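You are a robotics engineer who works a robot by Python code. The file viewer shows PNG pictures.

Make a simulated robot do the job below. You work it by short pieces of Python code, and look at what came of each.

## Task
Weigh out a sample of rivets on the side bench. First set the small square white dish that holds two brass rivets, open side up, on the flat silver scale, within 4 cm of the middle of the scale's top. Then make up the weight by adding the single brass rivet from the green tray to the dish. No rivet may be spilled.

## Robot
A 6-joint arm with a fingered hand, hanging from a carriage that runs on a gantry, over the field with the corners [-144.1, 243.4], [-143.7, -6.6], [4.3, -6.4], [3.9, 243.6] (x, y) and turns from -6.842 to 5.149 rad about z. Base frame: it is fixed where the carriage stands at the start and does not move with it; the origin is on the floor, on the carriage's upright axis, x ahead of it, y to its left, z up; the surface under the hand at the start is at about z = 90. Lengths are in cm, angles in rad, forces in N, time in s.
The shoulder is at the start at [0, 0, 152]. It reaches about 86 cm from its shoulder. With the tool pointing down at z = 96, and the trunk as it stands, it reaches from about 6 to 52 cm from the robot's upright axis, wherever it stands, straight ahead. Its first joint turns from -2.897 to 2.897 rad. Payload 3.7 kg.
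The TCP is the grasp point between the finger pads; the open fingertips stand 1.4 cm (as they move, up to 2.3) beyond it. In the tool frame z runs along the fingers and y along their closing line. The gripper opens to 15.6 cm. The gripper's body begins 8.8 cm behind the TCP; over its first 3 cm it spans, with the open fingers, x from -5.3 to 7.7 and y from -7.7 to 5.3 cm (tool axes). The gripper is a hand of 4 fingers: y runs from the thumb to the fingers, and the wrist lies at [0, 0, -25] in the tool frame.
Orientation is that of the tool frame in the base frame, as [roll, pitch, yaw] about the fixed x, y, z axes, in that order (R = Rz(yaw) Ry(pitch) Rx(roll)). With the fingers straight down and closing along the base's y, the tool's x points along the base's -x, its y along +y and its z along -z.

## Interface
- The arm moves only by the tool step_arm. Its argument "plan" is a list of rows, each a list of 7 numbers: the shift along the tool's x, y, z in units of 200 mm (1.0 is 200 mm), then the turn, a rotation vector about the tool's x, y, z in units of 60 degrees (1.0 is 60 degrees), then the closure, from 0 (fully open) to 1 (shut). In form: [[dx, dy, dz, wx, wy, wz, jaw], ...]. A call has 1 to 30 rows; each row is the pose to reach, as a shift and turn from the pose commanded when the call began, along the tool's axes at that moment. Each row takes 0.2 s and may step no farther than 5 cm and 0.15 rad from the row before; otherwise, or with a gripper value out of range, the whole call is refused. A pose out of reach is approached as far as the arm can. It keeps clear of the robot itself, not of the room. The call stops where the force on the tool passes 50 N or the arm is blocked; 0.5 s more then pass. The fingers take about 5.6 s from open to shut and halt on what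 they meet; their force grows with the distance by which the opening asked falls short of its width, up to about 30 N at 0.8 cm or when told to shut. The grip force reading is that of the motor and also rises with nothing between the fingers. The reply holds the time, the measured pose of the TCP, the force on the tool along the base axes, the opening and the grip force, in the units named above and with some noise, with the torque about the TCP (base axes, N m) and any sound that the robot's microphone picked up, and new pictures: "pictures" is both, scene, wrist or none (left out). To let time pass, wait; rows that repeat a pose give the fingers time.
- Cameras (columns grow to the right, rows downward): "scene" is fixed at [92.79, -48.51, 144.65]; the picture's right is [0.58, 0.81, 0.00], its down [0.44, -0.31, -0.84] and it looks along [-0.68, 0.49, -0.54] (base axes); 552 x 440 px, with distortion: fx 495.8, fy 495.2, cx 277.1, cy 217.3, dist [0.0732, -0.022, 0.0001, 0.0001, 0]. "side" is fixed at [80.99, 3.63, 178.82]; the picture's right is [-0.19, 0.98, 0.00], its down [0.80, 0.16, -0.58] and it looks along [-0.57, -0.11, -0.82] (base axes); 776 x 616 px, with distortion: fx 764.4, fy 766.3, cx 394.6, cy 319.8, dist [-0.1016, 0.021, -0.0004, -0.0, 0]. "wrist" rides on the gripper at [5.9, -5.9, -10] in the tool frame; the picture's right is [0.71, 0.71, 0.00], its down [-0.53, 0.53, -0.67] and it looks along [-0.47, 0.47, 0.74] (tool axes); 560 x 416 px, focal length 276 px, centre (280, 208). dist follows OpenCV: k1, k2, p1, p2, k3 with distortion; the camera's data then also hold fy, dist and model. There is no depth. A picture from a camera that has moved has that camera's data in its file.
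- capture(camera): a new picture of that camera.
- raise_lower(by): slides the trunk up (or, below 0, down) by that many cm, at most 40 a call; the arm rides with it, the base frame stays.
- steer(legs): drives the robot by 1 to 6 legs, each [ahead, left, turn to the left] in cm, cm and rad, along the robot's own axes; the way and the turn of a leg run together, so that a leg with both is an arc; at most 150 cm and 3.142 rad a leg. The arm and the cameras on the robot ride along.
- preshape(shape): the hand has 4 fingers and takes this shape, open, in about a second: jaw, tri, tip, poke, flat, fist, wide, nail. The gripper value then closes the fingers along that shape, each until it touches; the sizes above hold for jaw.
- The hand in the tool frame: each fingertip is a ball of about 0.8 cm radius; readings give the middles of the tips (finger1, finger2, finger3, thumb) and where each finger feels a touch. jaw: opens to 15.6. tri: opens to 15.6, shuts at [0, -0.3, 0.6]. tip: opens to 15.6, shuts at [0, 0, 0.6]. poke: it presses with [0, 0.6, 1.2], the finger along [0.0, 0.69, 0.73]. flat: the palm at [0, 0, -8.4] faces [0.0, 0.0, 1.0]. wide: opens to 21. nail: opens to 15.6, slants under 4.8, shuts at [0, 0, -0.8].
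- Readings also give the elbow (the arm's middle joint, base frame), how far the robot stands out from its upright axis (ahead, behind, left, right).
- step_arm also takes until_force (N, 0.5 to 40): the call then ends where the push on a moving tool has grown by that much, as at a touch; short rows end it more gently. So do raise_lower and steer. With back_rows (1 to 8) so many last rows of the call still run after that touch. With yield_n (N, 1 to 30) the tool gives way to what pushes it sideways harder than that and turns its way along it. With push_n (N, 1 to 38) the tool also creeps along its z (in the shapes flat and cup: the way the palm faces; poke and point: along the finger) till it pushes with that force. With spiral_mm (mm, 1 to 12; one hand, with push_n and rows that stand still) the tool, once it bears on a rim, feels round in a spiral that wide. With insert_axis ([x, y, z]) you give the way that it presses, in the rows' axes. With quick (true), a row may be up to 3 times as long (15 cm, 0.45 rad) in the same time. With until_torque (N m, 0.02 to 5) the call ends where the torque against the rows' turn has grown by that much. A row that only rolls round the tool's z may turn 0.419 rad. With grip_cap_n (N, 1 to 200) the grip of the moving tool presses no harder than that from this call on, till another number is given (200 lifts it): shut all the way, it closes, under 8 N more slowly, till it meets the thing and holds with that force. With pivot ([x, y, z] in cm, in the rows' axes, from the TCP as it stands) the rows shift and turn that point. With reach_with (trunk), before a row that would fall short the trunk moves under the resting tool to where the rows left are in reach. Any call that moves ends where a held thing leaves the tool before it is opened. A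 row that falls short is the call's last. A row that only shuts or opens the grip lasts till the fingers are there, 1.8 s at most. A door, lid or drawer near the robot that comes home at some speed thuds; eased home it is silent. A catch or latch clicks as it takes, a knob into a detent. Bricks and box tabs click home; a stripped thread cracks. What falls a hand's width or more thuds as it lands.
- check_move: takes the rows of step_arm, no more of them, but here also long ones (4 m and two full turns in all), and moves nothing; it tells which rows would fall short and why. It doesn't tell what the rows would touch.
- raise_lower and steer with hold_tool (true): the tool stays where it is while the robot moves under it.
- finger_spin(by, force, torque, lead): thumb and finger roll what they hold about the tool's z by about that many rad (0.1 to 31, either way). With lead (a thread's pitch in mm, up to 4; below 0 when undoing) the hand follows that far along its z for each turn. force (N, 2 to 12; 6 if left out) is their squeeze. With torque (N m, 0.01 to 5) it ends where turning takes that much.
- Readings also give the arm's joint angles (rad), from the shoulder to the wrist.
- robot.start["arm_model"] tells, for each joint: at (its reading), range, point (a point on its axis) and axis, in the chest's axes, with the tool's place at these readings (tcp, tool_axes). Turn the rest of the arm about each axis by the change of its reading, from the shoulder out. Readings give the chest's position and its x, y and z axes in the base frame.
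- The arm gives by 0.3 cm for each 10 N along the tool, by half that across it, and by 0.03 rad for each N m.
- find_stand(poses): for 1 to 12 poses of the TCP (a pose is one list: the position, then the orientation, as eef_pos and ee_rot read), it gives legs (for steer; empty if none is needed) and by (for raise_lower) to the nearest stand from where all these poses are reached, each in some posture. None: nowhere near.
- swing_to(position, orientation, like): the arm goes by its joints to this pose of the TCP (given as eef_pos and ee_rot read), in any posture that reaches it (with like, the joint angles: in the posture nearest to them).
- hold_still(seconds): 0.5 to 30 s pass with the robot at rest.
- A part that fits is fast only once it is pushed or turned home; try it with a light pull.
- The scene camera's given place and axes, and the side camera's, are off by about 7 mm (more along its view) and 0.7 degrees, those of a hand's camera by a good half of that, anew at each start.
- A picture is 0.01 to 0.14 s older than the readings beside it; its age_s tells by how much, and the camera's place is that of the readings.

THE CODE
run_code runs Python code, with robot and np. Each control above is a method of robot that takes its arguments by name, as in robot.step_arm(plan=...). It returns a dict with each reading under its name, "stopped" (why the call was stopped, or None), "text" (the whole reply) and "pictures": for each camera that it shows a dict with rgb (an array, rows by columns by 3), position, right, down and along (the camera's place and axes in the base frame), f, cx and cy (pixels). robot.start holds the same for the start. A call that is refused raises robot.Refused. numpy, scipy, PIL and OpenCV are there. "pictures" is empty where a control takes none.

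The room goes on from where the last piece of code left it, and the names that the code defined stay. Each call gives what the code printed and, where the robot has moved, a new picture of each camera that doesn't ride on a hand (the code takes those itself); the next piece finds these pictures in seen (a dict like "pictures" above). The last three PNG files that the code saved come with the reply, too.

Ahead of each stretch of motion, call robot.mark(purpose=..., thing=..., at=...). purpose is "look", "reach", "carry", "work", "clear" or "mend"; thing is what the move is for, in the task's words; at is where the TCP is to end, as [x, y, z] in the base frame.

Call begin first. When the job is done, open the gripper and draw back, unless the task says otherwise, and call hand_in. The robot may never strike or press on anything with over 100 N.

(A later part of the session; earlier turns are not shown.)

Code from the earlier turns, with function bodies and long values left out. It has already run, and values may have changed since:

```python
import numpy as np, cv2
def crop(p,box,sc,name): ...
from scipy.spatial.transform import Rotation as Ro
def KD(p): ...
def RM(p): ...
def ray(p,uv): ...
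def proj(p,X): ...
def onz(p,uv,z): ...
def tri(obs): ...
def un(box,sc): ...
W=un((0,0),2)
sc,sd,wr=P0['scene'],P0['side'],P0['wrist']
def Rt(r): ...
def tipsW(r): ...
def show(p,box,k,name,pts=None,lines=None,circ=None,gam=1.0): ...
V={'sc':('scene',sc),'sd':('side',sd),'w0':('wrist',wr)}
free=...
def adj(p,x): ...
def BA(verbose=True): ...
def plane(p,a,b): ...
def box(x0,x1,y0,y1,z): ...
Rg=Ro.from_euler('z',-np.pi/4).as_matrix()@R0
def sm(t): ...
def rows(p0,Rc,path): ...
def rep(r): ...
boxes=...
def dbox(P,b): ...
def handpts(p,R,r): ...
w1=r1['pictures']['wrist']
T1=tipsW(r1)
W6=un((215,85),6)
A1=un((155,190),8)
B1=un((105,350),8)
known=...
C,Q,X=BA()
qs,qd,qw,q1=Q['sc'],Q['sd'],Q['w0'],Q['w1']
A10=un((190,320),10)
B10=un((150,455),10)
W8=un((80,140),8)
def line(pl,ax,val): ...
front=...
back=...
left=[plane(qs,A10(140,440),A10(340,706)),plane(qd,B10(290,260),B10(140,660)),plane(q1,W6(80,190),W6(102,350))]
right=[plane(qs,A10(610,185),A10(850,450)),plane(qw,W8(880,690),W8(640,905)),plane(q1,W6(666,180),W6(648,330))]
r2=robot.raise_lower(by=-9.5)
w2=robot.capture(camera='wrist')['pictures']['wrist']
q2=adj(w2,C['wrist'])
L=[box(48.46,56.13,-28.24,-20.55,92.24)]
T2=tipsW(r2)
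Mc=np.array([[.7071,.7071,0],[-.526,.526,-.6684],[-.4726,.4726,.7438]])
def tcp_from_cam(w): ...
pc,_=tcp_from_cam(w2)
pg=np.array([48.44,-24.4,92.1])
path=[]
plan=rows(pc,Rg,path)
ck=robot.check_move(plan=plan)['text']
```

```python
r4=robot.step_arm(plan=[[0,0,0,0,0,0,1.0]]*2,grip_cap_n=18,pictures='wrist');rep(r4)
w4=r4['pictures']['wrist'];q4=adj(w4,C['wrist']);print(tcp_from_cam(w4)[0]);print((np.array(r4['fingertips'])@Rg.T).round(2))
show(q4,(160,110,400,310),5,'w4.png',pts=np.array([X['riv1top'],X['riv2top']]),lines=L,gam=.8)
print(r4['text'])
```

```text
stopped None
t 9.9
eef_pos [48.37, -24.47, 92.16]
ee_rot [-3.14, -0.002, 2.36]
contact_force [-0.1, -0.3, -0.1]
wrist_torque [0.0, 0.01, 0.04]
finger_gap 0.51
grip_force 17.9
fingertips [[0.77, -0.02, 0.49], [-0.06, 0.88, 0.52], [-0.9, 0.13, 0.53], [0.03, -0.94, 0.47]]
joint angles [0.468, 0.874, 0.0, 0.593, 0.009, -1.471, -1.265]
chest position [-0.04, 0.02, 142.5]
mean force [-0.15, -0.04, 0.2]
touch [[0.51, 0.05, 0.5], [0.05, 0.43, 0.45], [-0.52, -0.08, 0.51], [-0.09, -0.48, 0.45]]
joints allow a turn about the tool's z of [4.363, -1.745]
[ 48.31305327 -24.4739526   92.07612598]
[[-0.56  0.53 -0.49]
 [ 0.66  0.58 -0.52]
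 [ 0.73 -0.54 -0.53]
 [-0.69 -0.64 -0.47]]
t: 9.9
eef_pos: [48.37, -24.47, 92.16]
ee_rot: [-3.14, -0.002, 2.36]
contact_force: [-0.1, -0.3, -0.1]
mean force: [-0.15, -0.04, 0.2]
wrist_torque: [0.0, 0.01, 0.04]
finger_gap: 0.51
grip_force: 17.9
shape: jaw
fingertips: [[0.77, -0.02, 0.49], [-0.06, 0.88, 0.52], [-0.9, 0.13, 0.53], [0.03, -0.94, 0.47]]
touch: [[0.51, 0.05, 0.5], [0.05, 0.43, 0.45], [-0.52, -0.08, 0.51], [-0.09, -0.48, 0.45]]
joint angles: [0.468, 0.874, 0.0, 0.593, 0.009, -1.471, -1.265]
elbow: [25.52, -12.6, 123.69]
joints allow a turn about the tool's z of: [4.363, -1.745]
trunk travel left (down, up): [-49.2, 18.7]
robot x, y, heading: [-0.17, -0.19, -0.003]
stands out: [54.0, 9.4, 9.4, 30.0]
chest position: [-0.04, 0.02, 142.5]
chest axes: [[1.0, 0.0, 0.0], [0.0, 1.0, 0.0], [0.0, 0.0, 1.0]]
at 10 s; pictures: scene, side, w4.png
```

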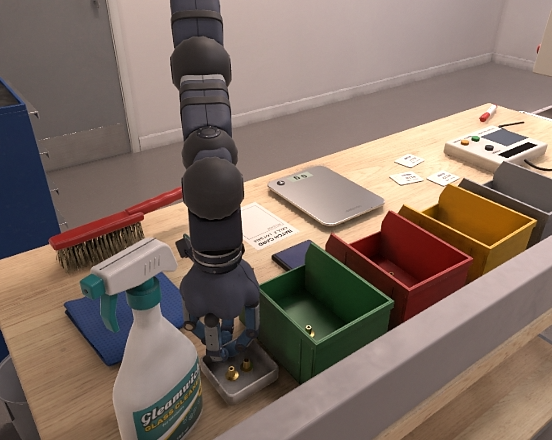

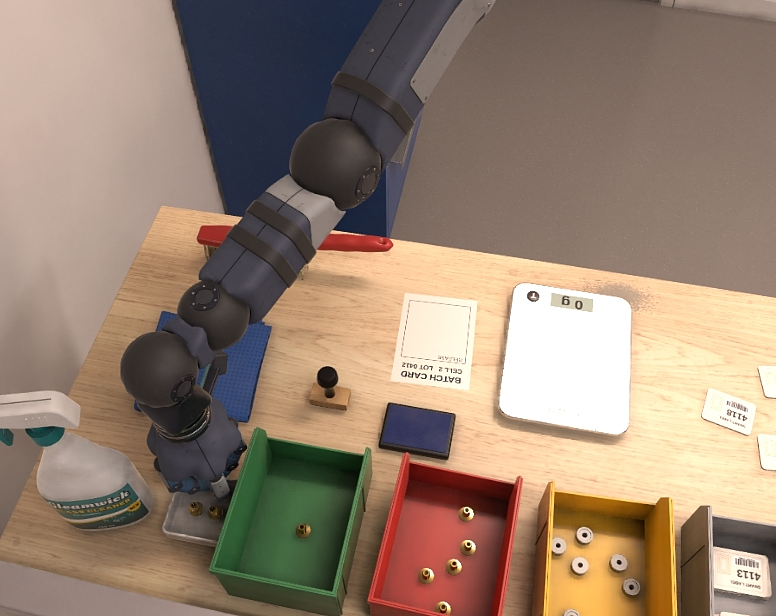

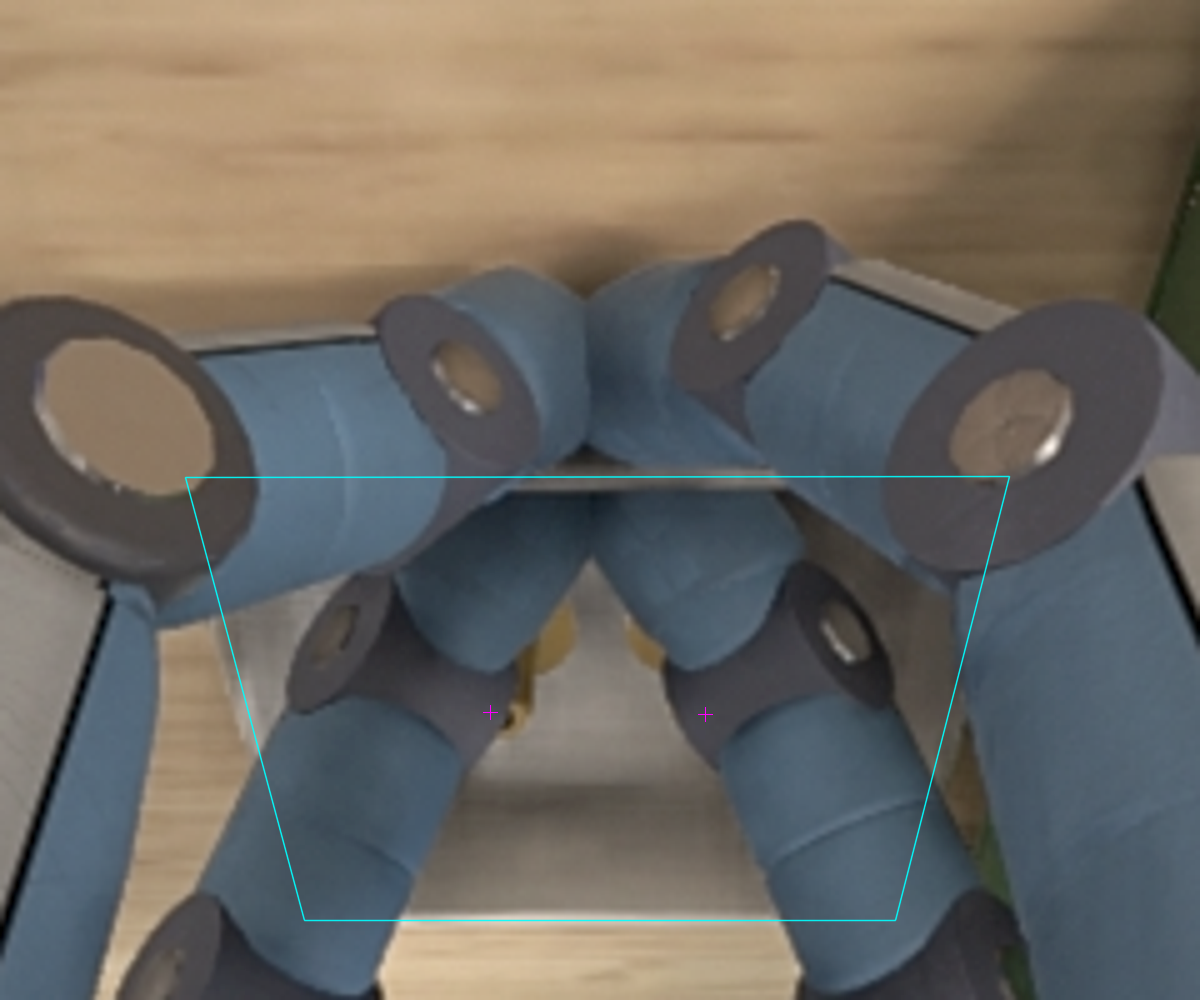

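```python
pc=pg.copy()
robot.mark(purpose='carry',thing='small square white dish',at=[18.5,16.7,93.9])
path=[(pc+np.array([0,0,2.2*sm(i/5)]),Rg,1.0) for i in range(1,6)]
r5=robot.step_arm(plan=rows(pc,Rg,path),pictures='wrist');rep(r5);pc=path[-1][0]
w5=r5['pictures']['wrist'];q5=adj(w5,C['wrist']);print(tcp_from_cam(w5)[0])
L5=[box(48.46,56.13,-28.24,-20.55,92.24+2.2)]
show(q5,(160,110,400,340),4,'w5.png',lines=L5,gam=.8)
c=robot.capture(camera='scene')['pictures']['scene']
show(adj(c,C['scene']),(170,290,300,420),8,'c1.png',lines=L5,gam=.8)
```

```text
stopped None
t 11.3
eef_pos [48.46, -24.6, 94.39]
ee_rot [3.142, -0.002, 2.36]
contact_force [-0.5, 0.2, -0.4]
wrist_torque [0.0, 0.03, -0.03]
finger_gap 0.51
grip_force 18.1
fingertips [[0.77, -0.02, 0.49], [-0.06, 0.88, 0.52], [-0.9, 0.13, 0.53], [0.03, -0.94, 0.47]]
joint angles [0.468, 0.845, 0.0, 0.74, 0.007, -1.587, -1.265]
chest position [-0.05, 0.02, 142.5]
touch [[0.53, 0.09, 0.5], [0.13, 0.42, 0.49], [-0.64, -0.1, 0.41], [-0.08, -0.5, 0.53]]
joints allow a turn about the tool's z of [4.538, -2.094]
[ 48.44102094 -24.52958571  94.37948352]
at 11 s; pictures: scene, side, w5.png, c1.png
```

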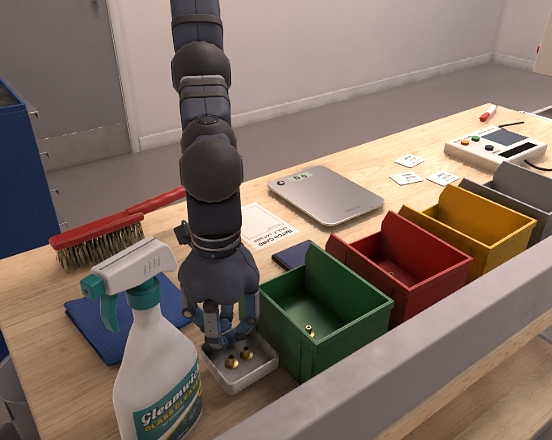

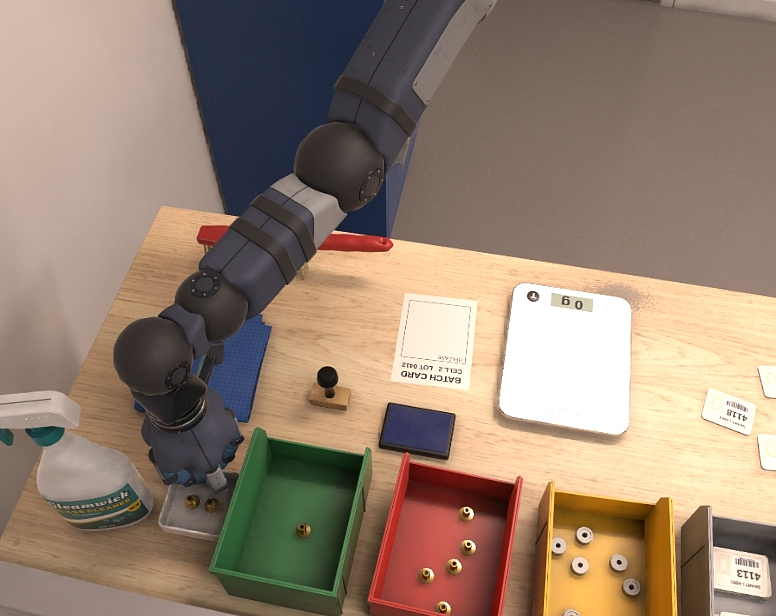

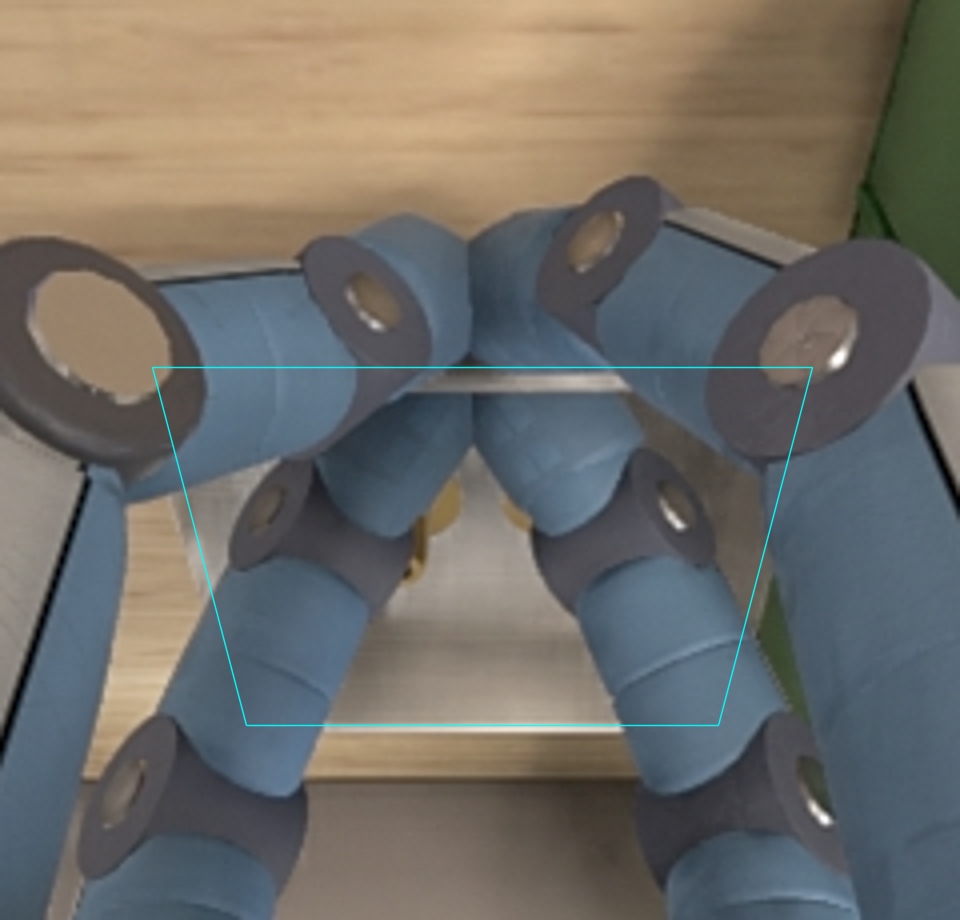

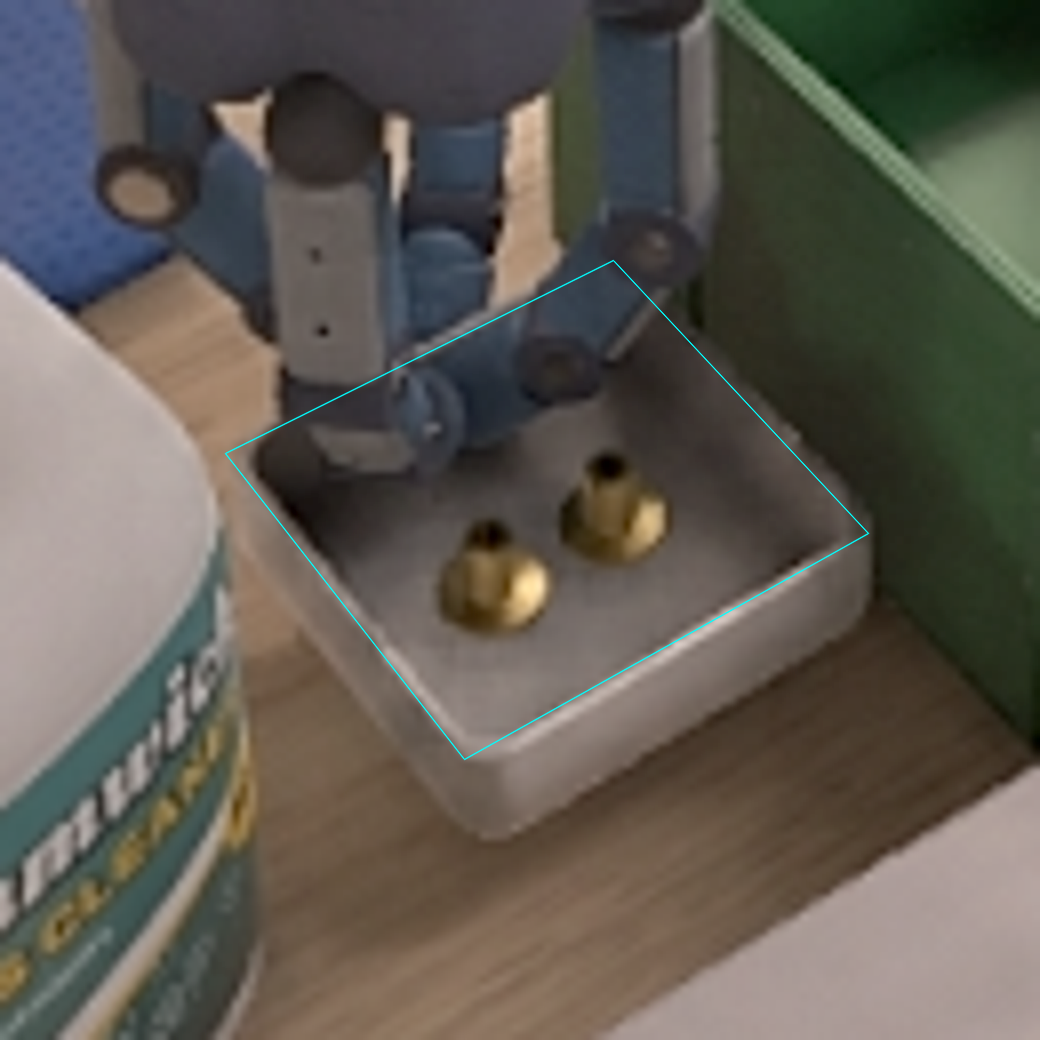

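```python
r6=robot.raise_lower(by=11);rep(r6);pc=pc+[0,0,11]
w6=robot.capture(camera='wrist')['pictures']['wrist'];q6=adj(w6,C['wrist']);t6=tcp_from_cam(w6)[0];print(t6,pc)
def dishL(t): 
    d=t-np.array([48.33,-24.6,92.05]);return [np.array(box(48.46,56.13,-28.24,-20.55,92.24))+d]
show(q6,(160,110,400,340),4,'w6.png',lines=dishL(t6),gam=.8)
ph=np.array([18.25,16.45,95.8]);N=22;path=[]
gx,gy=np.meshgrid(np.linspace(-.1,8,10),np.linspace(-3.8,4.2,10));dp=np.c_[gx.ravel(),gy.ravel(),np.full(100,-2.1)]
cl={k:9 for k in boxes}
for i in range(1,N+1):
    u=sm(i/N);p=pc+(ph-pc)*u;p[2]=pc[2]+(ph[2]-pc[2])*u**1.8;path.append((p,Rg,1.0))
    for k,b in boxes.items(): cl[k]=min(cl[k],round(float(dbox(p+dp,b).min()),2))
print(cl)
plan=rows(pc,Rg,path);print(robot.check_move(plan=plan)['text'])
def j6(p,zs):
    rho=np.hypot(p[0],p[1]);dz=zs-p[2]-25;d=np.hypot(rho,dz)
    el=np.arccos(np.clip((26.8**2+d*d-34.1**2)/(2*26.8*d),-1,1))-np.arctan2(dz,rho);return round(-1.702-el,2)
print([float(j6(p,153.5)) for p,_,_ in path])
```

```text
stopped None
t 13.2
eef_pos [48.45, -24.66, 105.3]
ee_rot [3.142, -0.002, 2.36]
contact_force [-0.5, -0.7, 0.4]
wrist_torque [-0.06, 0.01, -0.03]
finger_gap 0.51
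grip_force 18.0
fingertips [[0.77, -0.02, 0.49], [-0.06, 0.88, 0.52], [-0.9, 0.13, 0.53], [0.03, -0.94, 0.47]]
joint angles [0.469, 0.846, 0.0, 0.738, 0.003, -1.588, -1.264]
chest position [0.02, -0.06, 153.48]
touch [[0.52, 0.08, 0.48], [0.19, 0.55, 0.46], [-0.56, -0.07, 0.5], [-0.2, -0.5, 0.51]]
[ 48.43890233 -24.44826642 105.38948512] [ 48.44 -24.4  105.3 ]
{'trayL': 2.48, 'trayR': 1.1, 'trayB': 5.49, 'lip': 4.88, 'bottle': 2.65, 'head': 3.93, 'stamp': 3.78, 'red': 1.1}
every row is in reach
fingertips at the last pose, as now bent (base frame): [[17.6, 16.9, 95.5], [18.9, 16.9, 95.5], [18.9, 15.7, 95.5], [17.6, 15.7, 95.5]]
[-1.6, -1.64, -1.69, -1.75, -1.81, -1.86, -1.9, -1.94, -1.96, -1.98, -1.98, -1.97, -1.95, -1.92, -1.89, -1.86, -1.83, -1.81, -1.78, -1.77, -1.76, -1.75]
at 13 s; pictures: scene, side, w6.png
```

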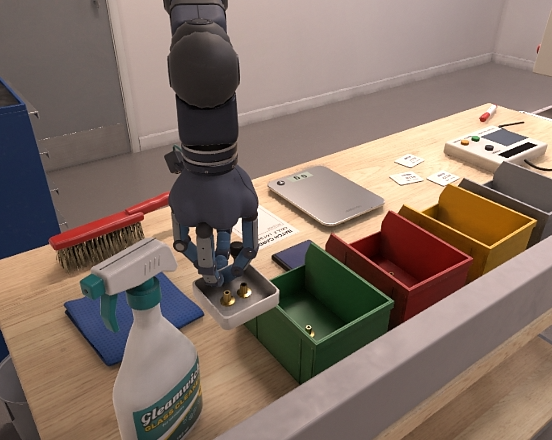

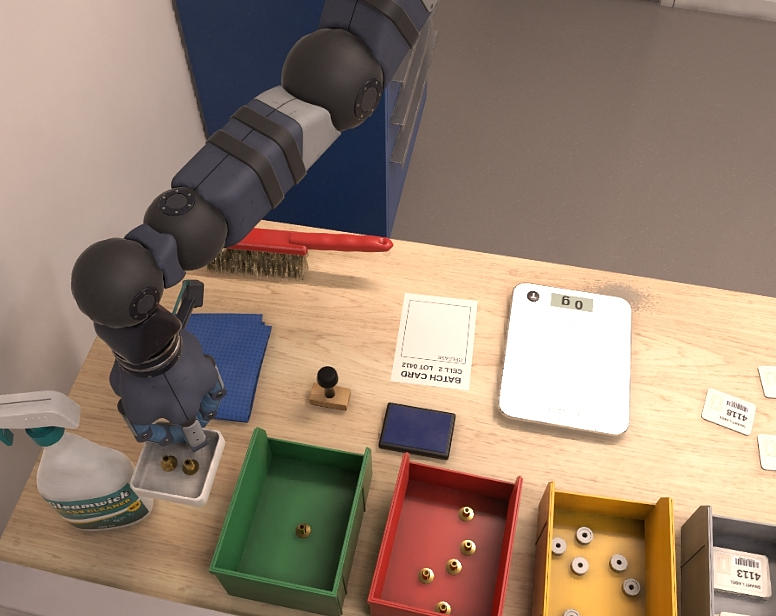

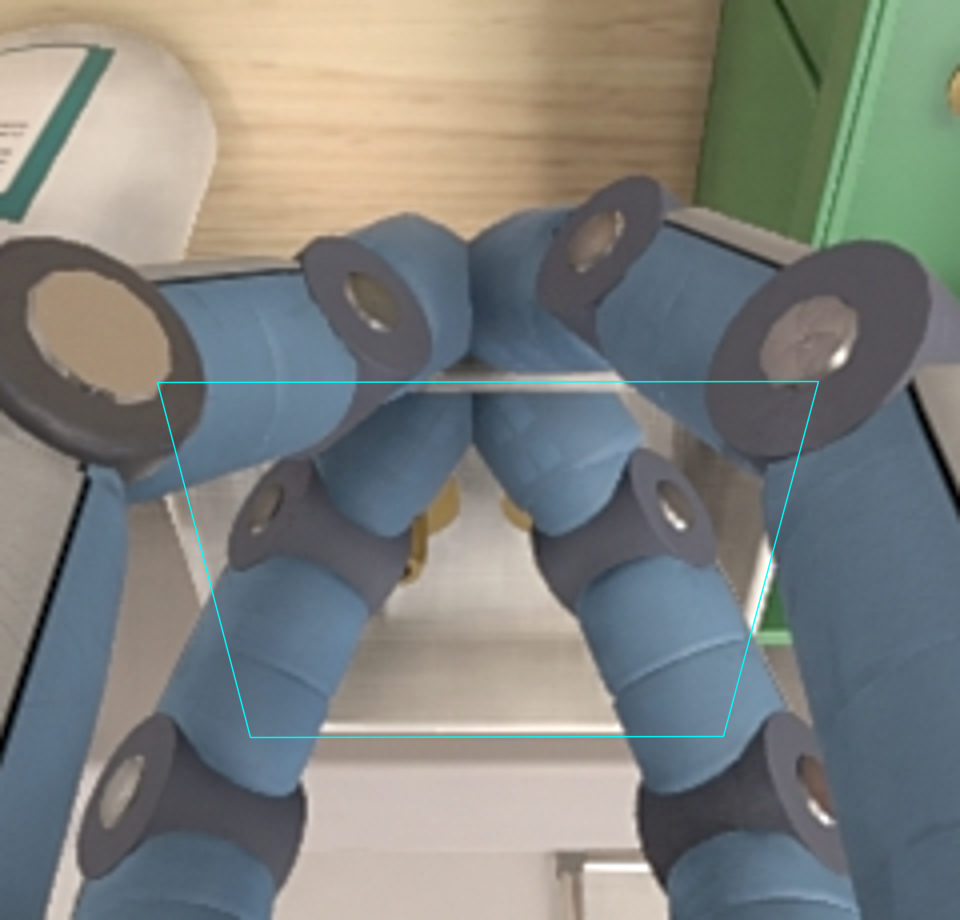

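```python
path=[];cl={k:9 for k in boxes}
for i in range(1,N+1):
    u=sm(i/N);p=pc+(ph-pc)*u;p[2]=pc[2]+(ph[2]-pc[2])*u**1.75;p[0]-=1.2*np.sin(np.pi*u);path.append((p,Rg,1.0))
    for k,b in boxes.items(): cl[k]=min(cl[k],round(float(dbox(p+dp,b).min()),2))
print(cl,min(j6(p,153.5) for p,_,_ in path))
plan=rows(pc,Rg,path);ck=robot.check_move(plan=plan)['text'];print(ck)
if ck.startswith('every'):
    r7=robot.step_arm(plan=plan,pictures='wrist');rep(r7);pc=path[-1][0]
    w7=r7['pictures']['wrist'];q7=adj(w7,C['wrist']);t7=tcp_from_cam(w7)[0];print(t7,pc)
    show(q7,(0,0,560,416),2,'w7.png',lines=dishL(t7)+[box(11.3,33.2,8.3,25.1,91.8)],pts=np.array([X[k] for k in('tare','lcd1','lcd2','lcd3','lcd4')]))
    c7=robot.capture(camera='scene')['pictures']['scene'];d7=robot.capture(camera='side')['pictures']['side']
    show(adj(c7,C['scene']),(250,120,400,240),7,'c1.png',lines=dishL(t7))
    show(adj(d7,C['side']),(480,270,660,450),6,'c2.png',lines=dishL(t7))
```

```text
{'trayL': 2.42, 'trayR': 1.55, 'trayB': 5.51, 'lip': 5.13, 'bottle': 2.65, 'head': 3.93, 'stamp': 3.7, 'red': 1.55} -1.98
every row is in reach
fingertips at the last pose, as now bent (base frame): [[17.6, 16.9, 95.5], [18.9, 16.9, 95.5], [18.9, 15.7, 95.5], [17.6, 15.7, 95.5]]
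stopped None
t 18.1
eef_pos [18.33, 16.31, 95.89]
ee_rot [-3.14, -0.002, 2.36]
contact_force [-0.3, 0.6, 0.2]
wrist_torque [-0.02, 0.02, -0.02]
finger_gap 0.49
grip_force 18.4
fingertips [[0.9, -0.04, 0.53], [-0.06, 0.88, 0.52], [-0.93, -0.01, 0.52], [0.02, -0.82, 0.66]]
joint angles [-0.731, -0.168, 0.0, 1.927, 0.01, -1.761, -0.07]
chest position [0.02, -0.06, 153.49]
touch [[0.45, 0.05, 0.56], [0.17, 0.56, 0.56], [-0.55, -0.2, 0.43], [-0.18, -0.47, 0.5]]
joints allow a turn about the tool's z of [2.967, -2.967]
[18.21736221 16.35281726 95.83971306] [18.25 16.45 95.8 ]
at 18 s; pictures: scene, side, w7.png, c1.png, c2.png
```

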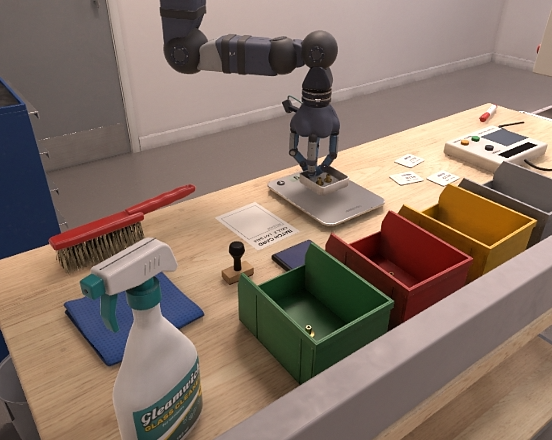

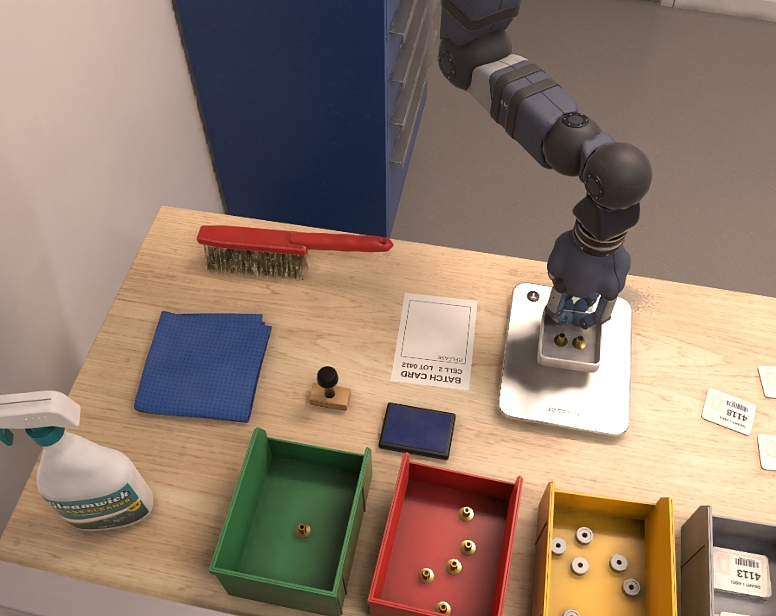

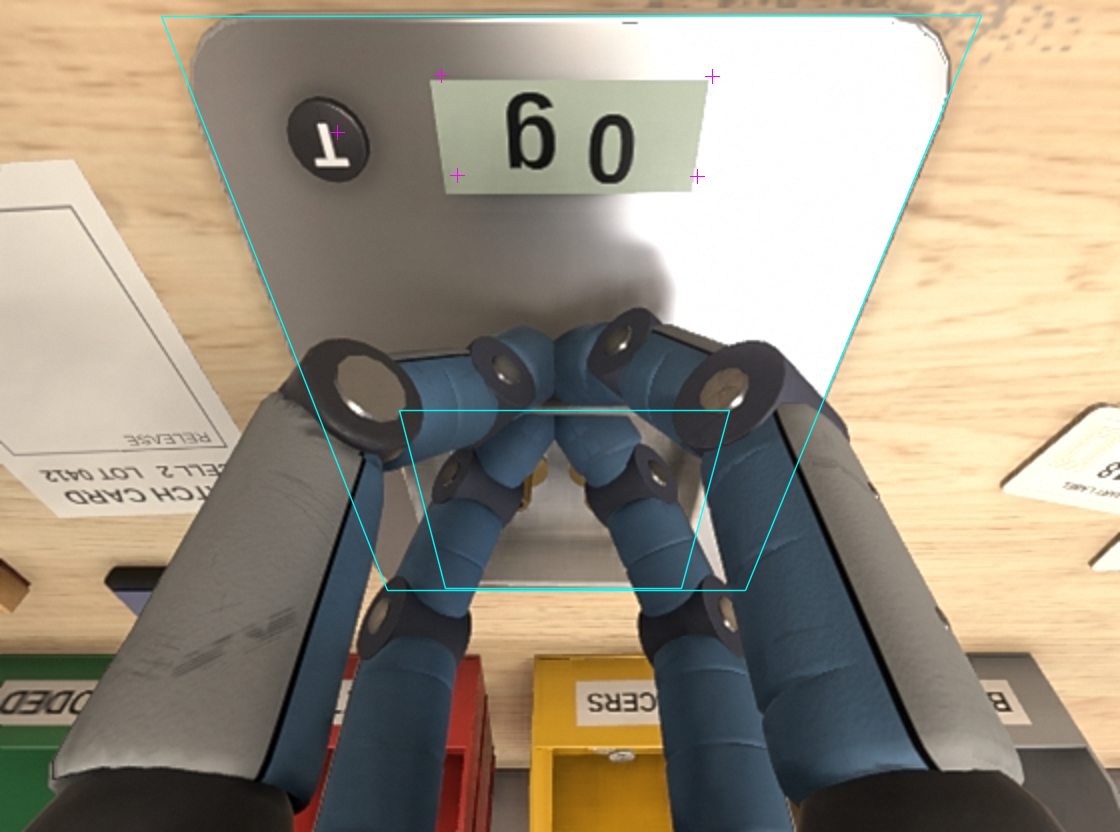

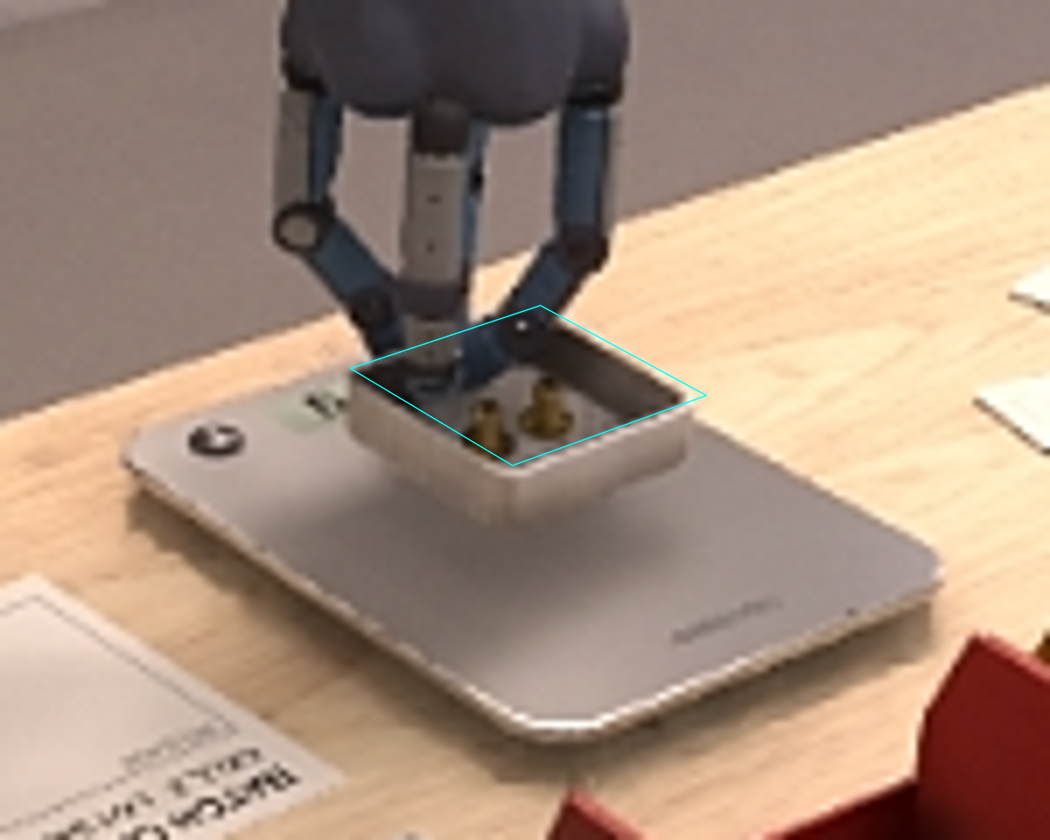

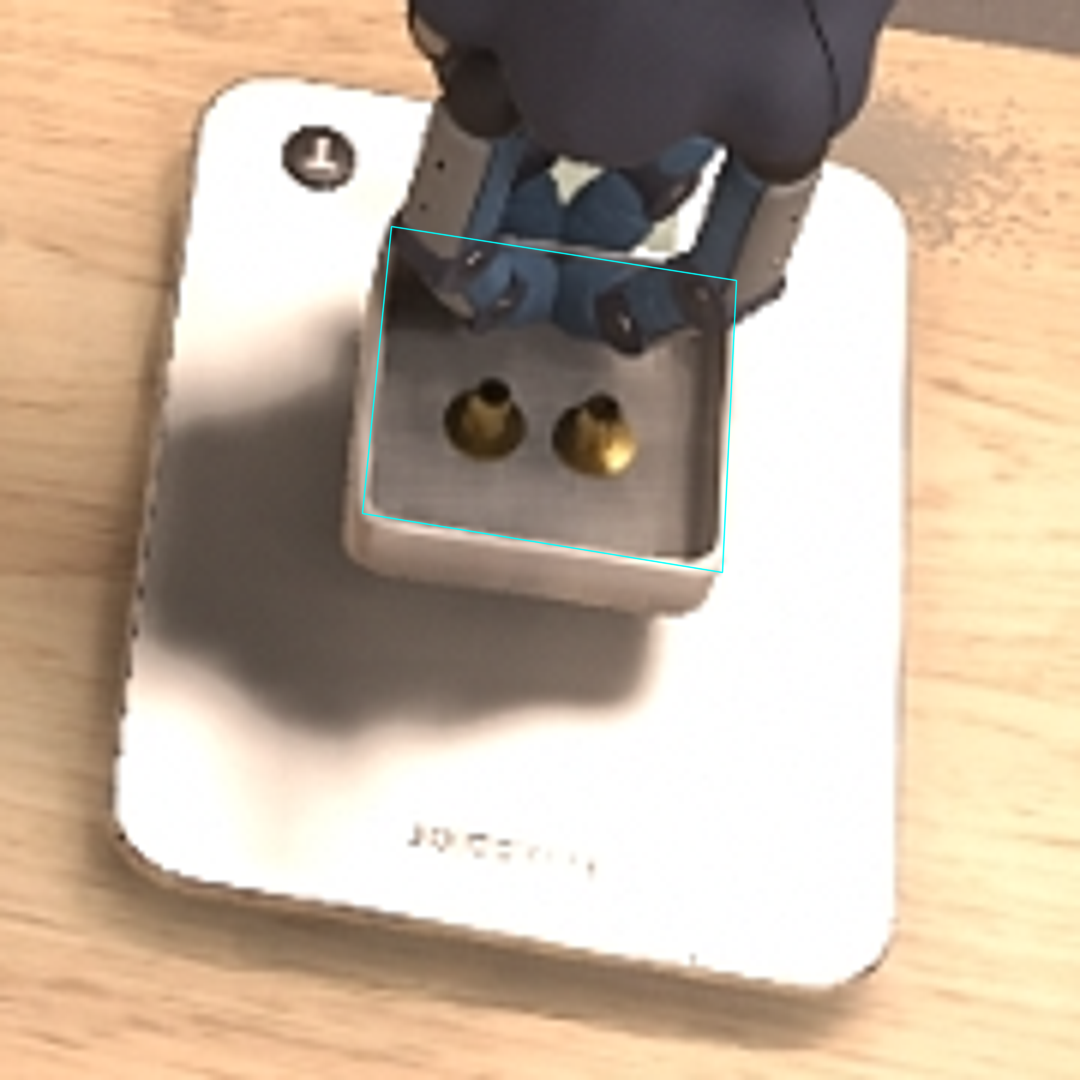

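```python
V['w7']=('wrist',w7)
for k,uv in {'tare':(329,139),'lcd1':(430,80),'lcd2':(709,80),'lcd3':(692,192),'lcd4':(445,194),'card1':(74,160)}.items(): free[k].append(('w7',W(*uv)))
C,Q,X=BA(False);qs,qd=Q['sc'],Q['sd']
for k in('tare','lcd1','lcd2','lcd3','lcd4','card1','riv3top','riv3fl','riv1top'):print(k,X[k].round(2))
zs=np.mean([X[k][2] for k in('lcd1','lcd2','lcd3','lcd4')]);zt=zs+2.0;print(zs,zt)
zz=[95.5,95.0,94.6,94.3]+list(np.arange(94.15,zt-.45,-.12))
path=[(np.array([pc[0],pc[1],z]),Rg,1.0) for z in zz]
r8=robot.step_arm(plan=rows(pc,Rg,path),until_force=2.0,pictures='wrist');rep(r8)
w8=r8['pictures']['wrist'];q8=adj(w8,C['wrist']);t8=tcp_from_cam(w8)[0];print(t8,zz[-1])
show(q8,(0,0,560,416),2,'w8.png',lines=dishL(t8))
c8=robot.capture(camera='scene')['pictures']['scene']
show(adj(c8,C['scene']),(250,120,400,240),7,'c1.png')
```

```text
tare [13.58 11.19 92.  ]
lcd1 [12.43 13.68 91.92]
lcd2 [12.42 19.69 92.  ]
lcd3 [14.76 19.68 92.08]
lcd4 [14.81 13.69 92.07]
card1 [14.58  3.52 90.16]
riv3top [ 52.25 -12.18  91.83]
riv3fl [ 52.23 -12.12  90.49]
riv1top [ 52.27 -25.61  91.94]
92.0201455450904 94.0201455450904
stopped None
t 20.4
eef_pos [18.28, 16.34, 93.73]
ee_rot [-3.14, -0.002, 2.36]
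contact_force [-0.1, 1.0, 0.3]
wrist_torque [-0.02, -0.01, 0.02]
finger_gap 0.54
grip_force 17.7
fingertips [[0.92, -0.08, 0.52], [-0.01, 0.92, 0.51], [-0.93, -0.01, 0.52], [0.02, -0.82, 0.66]]
joint angles [-0.733, -0.171, 0.0, 1.854, 0.01, -1.686, -0.068]
chest position [0.02, -0.06, 153.49]
touch [[0.47, 0.04, 0.52], [0.26, 0.5, 0.54], [-0.57, -0.27, 0.53], [-0.28, -0.51, 0.62]]
joints allow a turn about the tool's z of [3.142, -2.967]
[18.2320866  16.40245371 93.7803256 ] 93.66999999999999
at 20 s; pictures: scene, side, w8.png, c1.png
```

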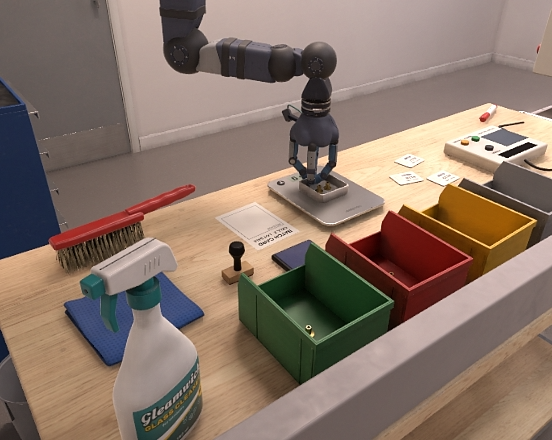

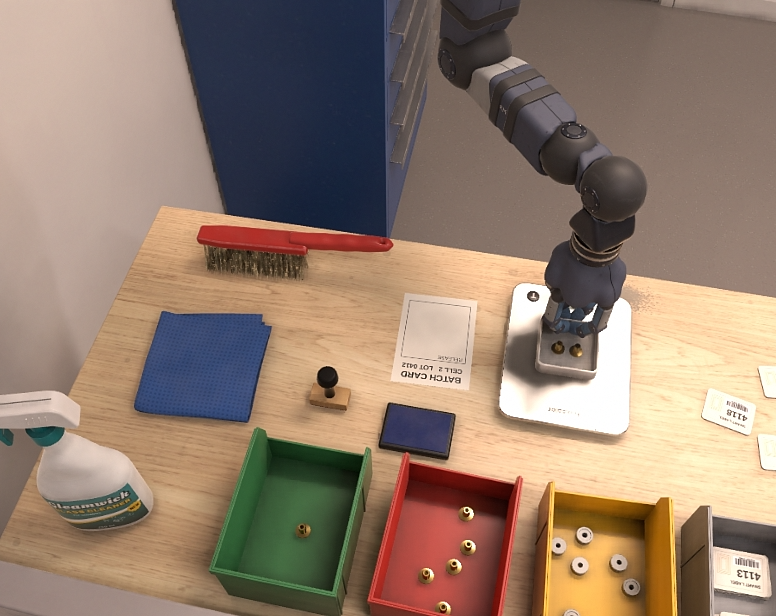

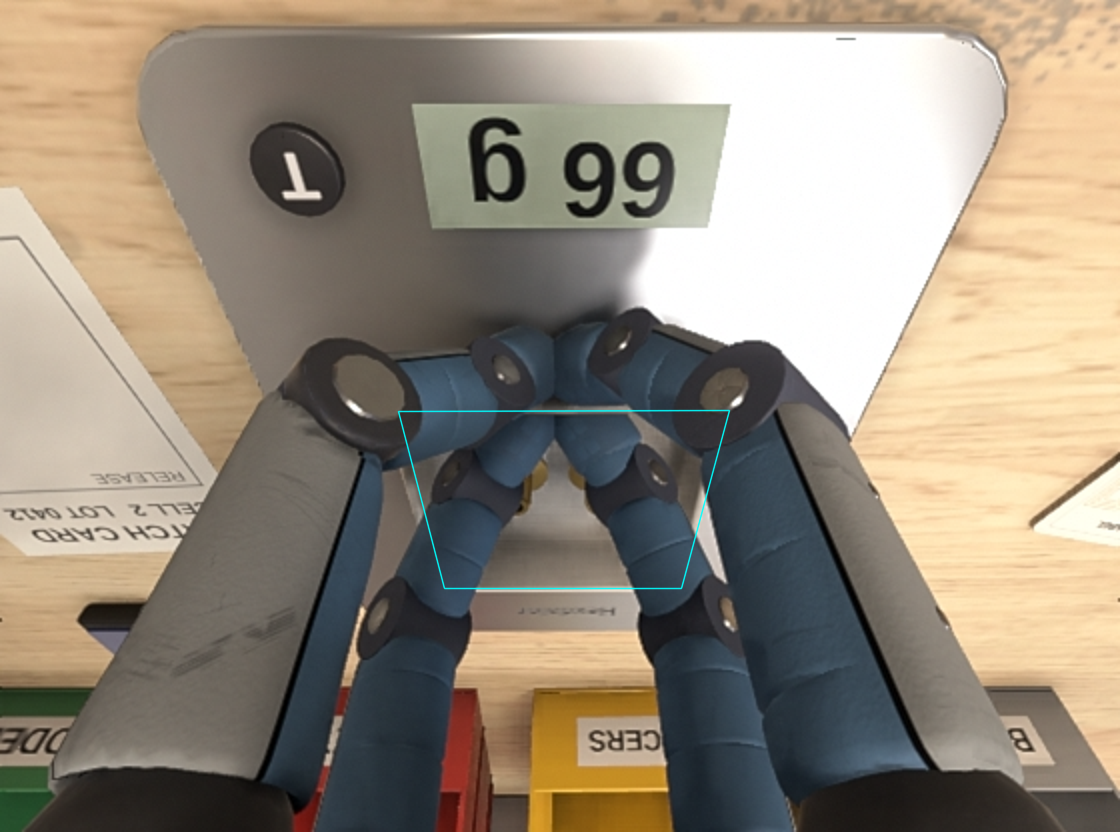

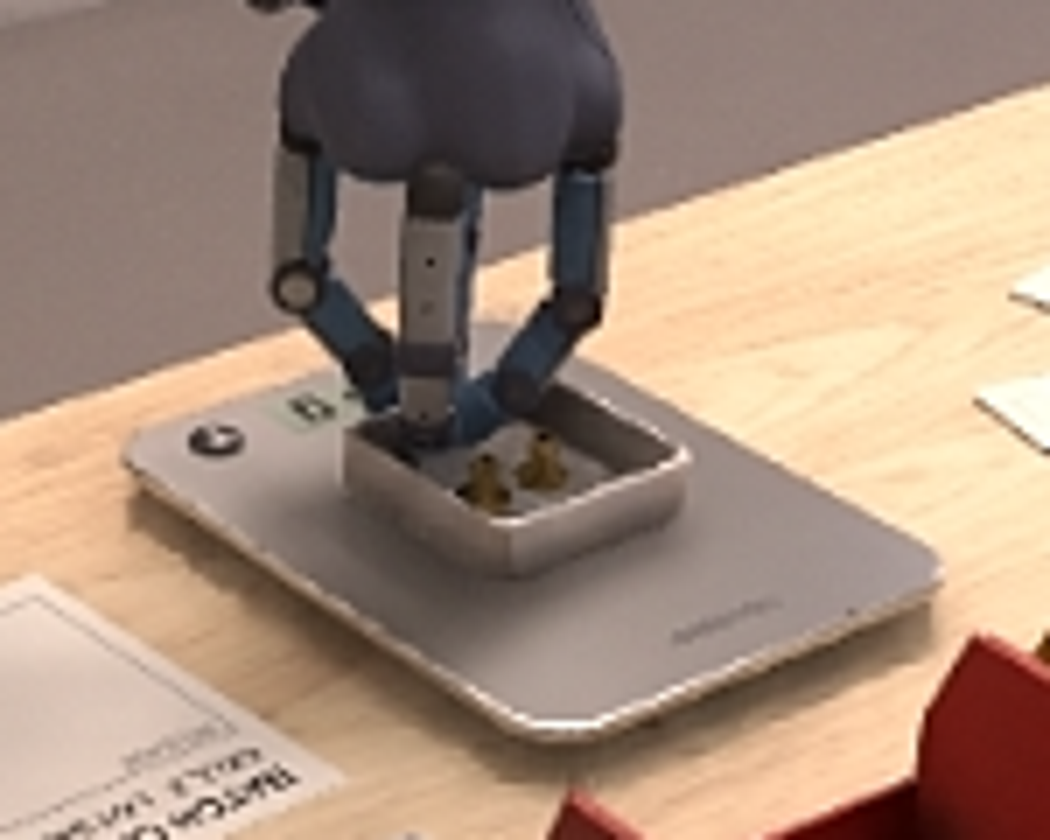

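```python
pc=path[-1][0].copy()
robot.mark(purpose='clear',thing='small square white dish',at=[18.25,16.45,97.0])
jo=1-2.2/15.6
path=[(pc.copy(),Rg,jo)]+[(pc+np.array([0,0,3.3*sm(i/4)]),Rg,jo) for i in range(1,5)]
r9=robot.step_arm(plan=rows(pc,Rg,path),pictures='wrist');rep(r9);pc=path[-1][0]
w9=r9['pictures']['wrist'];q9=adj(w9,C['wrist']);t9=tcp_from_cam(w9)[0];print(t9,pc)
show(q9,(0,0,560,416),2,'w9.png')
d9=robot.capture(camera='side')['pictures']['side']
show(adj(d9,C['side']),(480,270,660,450),6,'c2.png')
```

```text
stopped None
t 22.7
eef_pos [18.2, 16.2, 97.1]
ee_rot [-3.14, -0.002, 2.36]
contact_force [0.2, 0.3, 0.2]
wrist_torque [0.01, 0.02, -0.01]
finger_gap 2.27
grip_force 0.1
fingertips [[1.92, -0.05, 0.63], [0.04, 1.92, 0.62], [-1.89, 0.02, 0.6], [-0.13, -1.91, 0.64]]
joint angles [-0.731, -0.168, 0.0, 1.972, 0.009, -1.805, -0.068]
chest position [0.02, -0.06, 153.49]
joints allow a turn about the tool's z of [2.967, -2.967]
[18.1471486  16.51506248 97.02798393] [18.25 16.45 96.97]
at 23 s; pictures: scene, side, w9.png, c2.png
```

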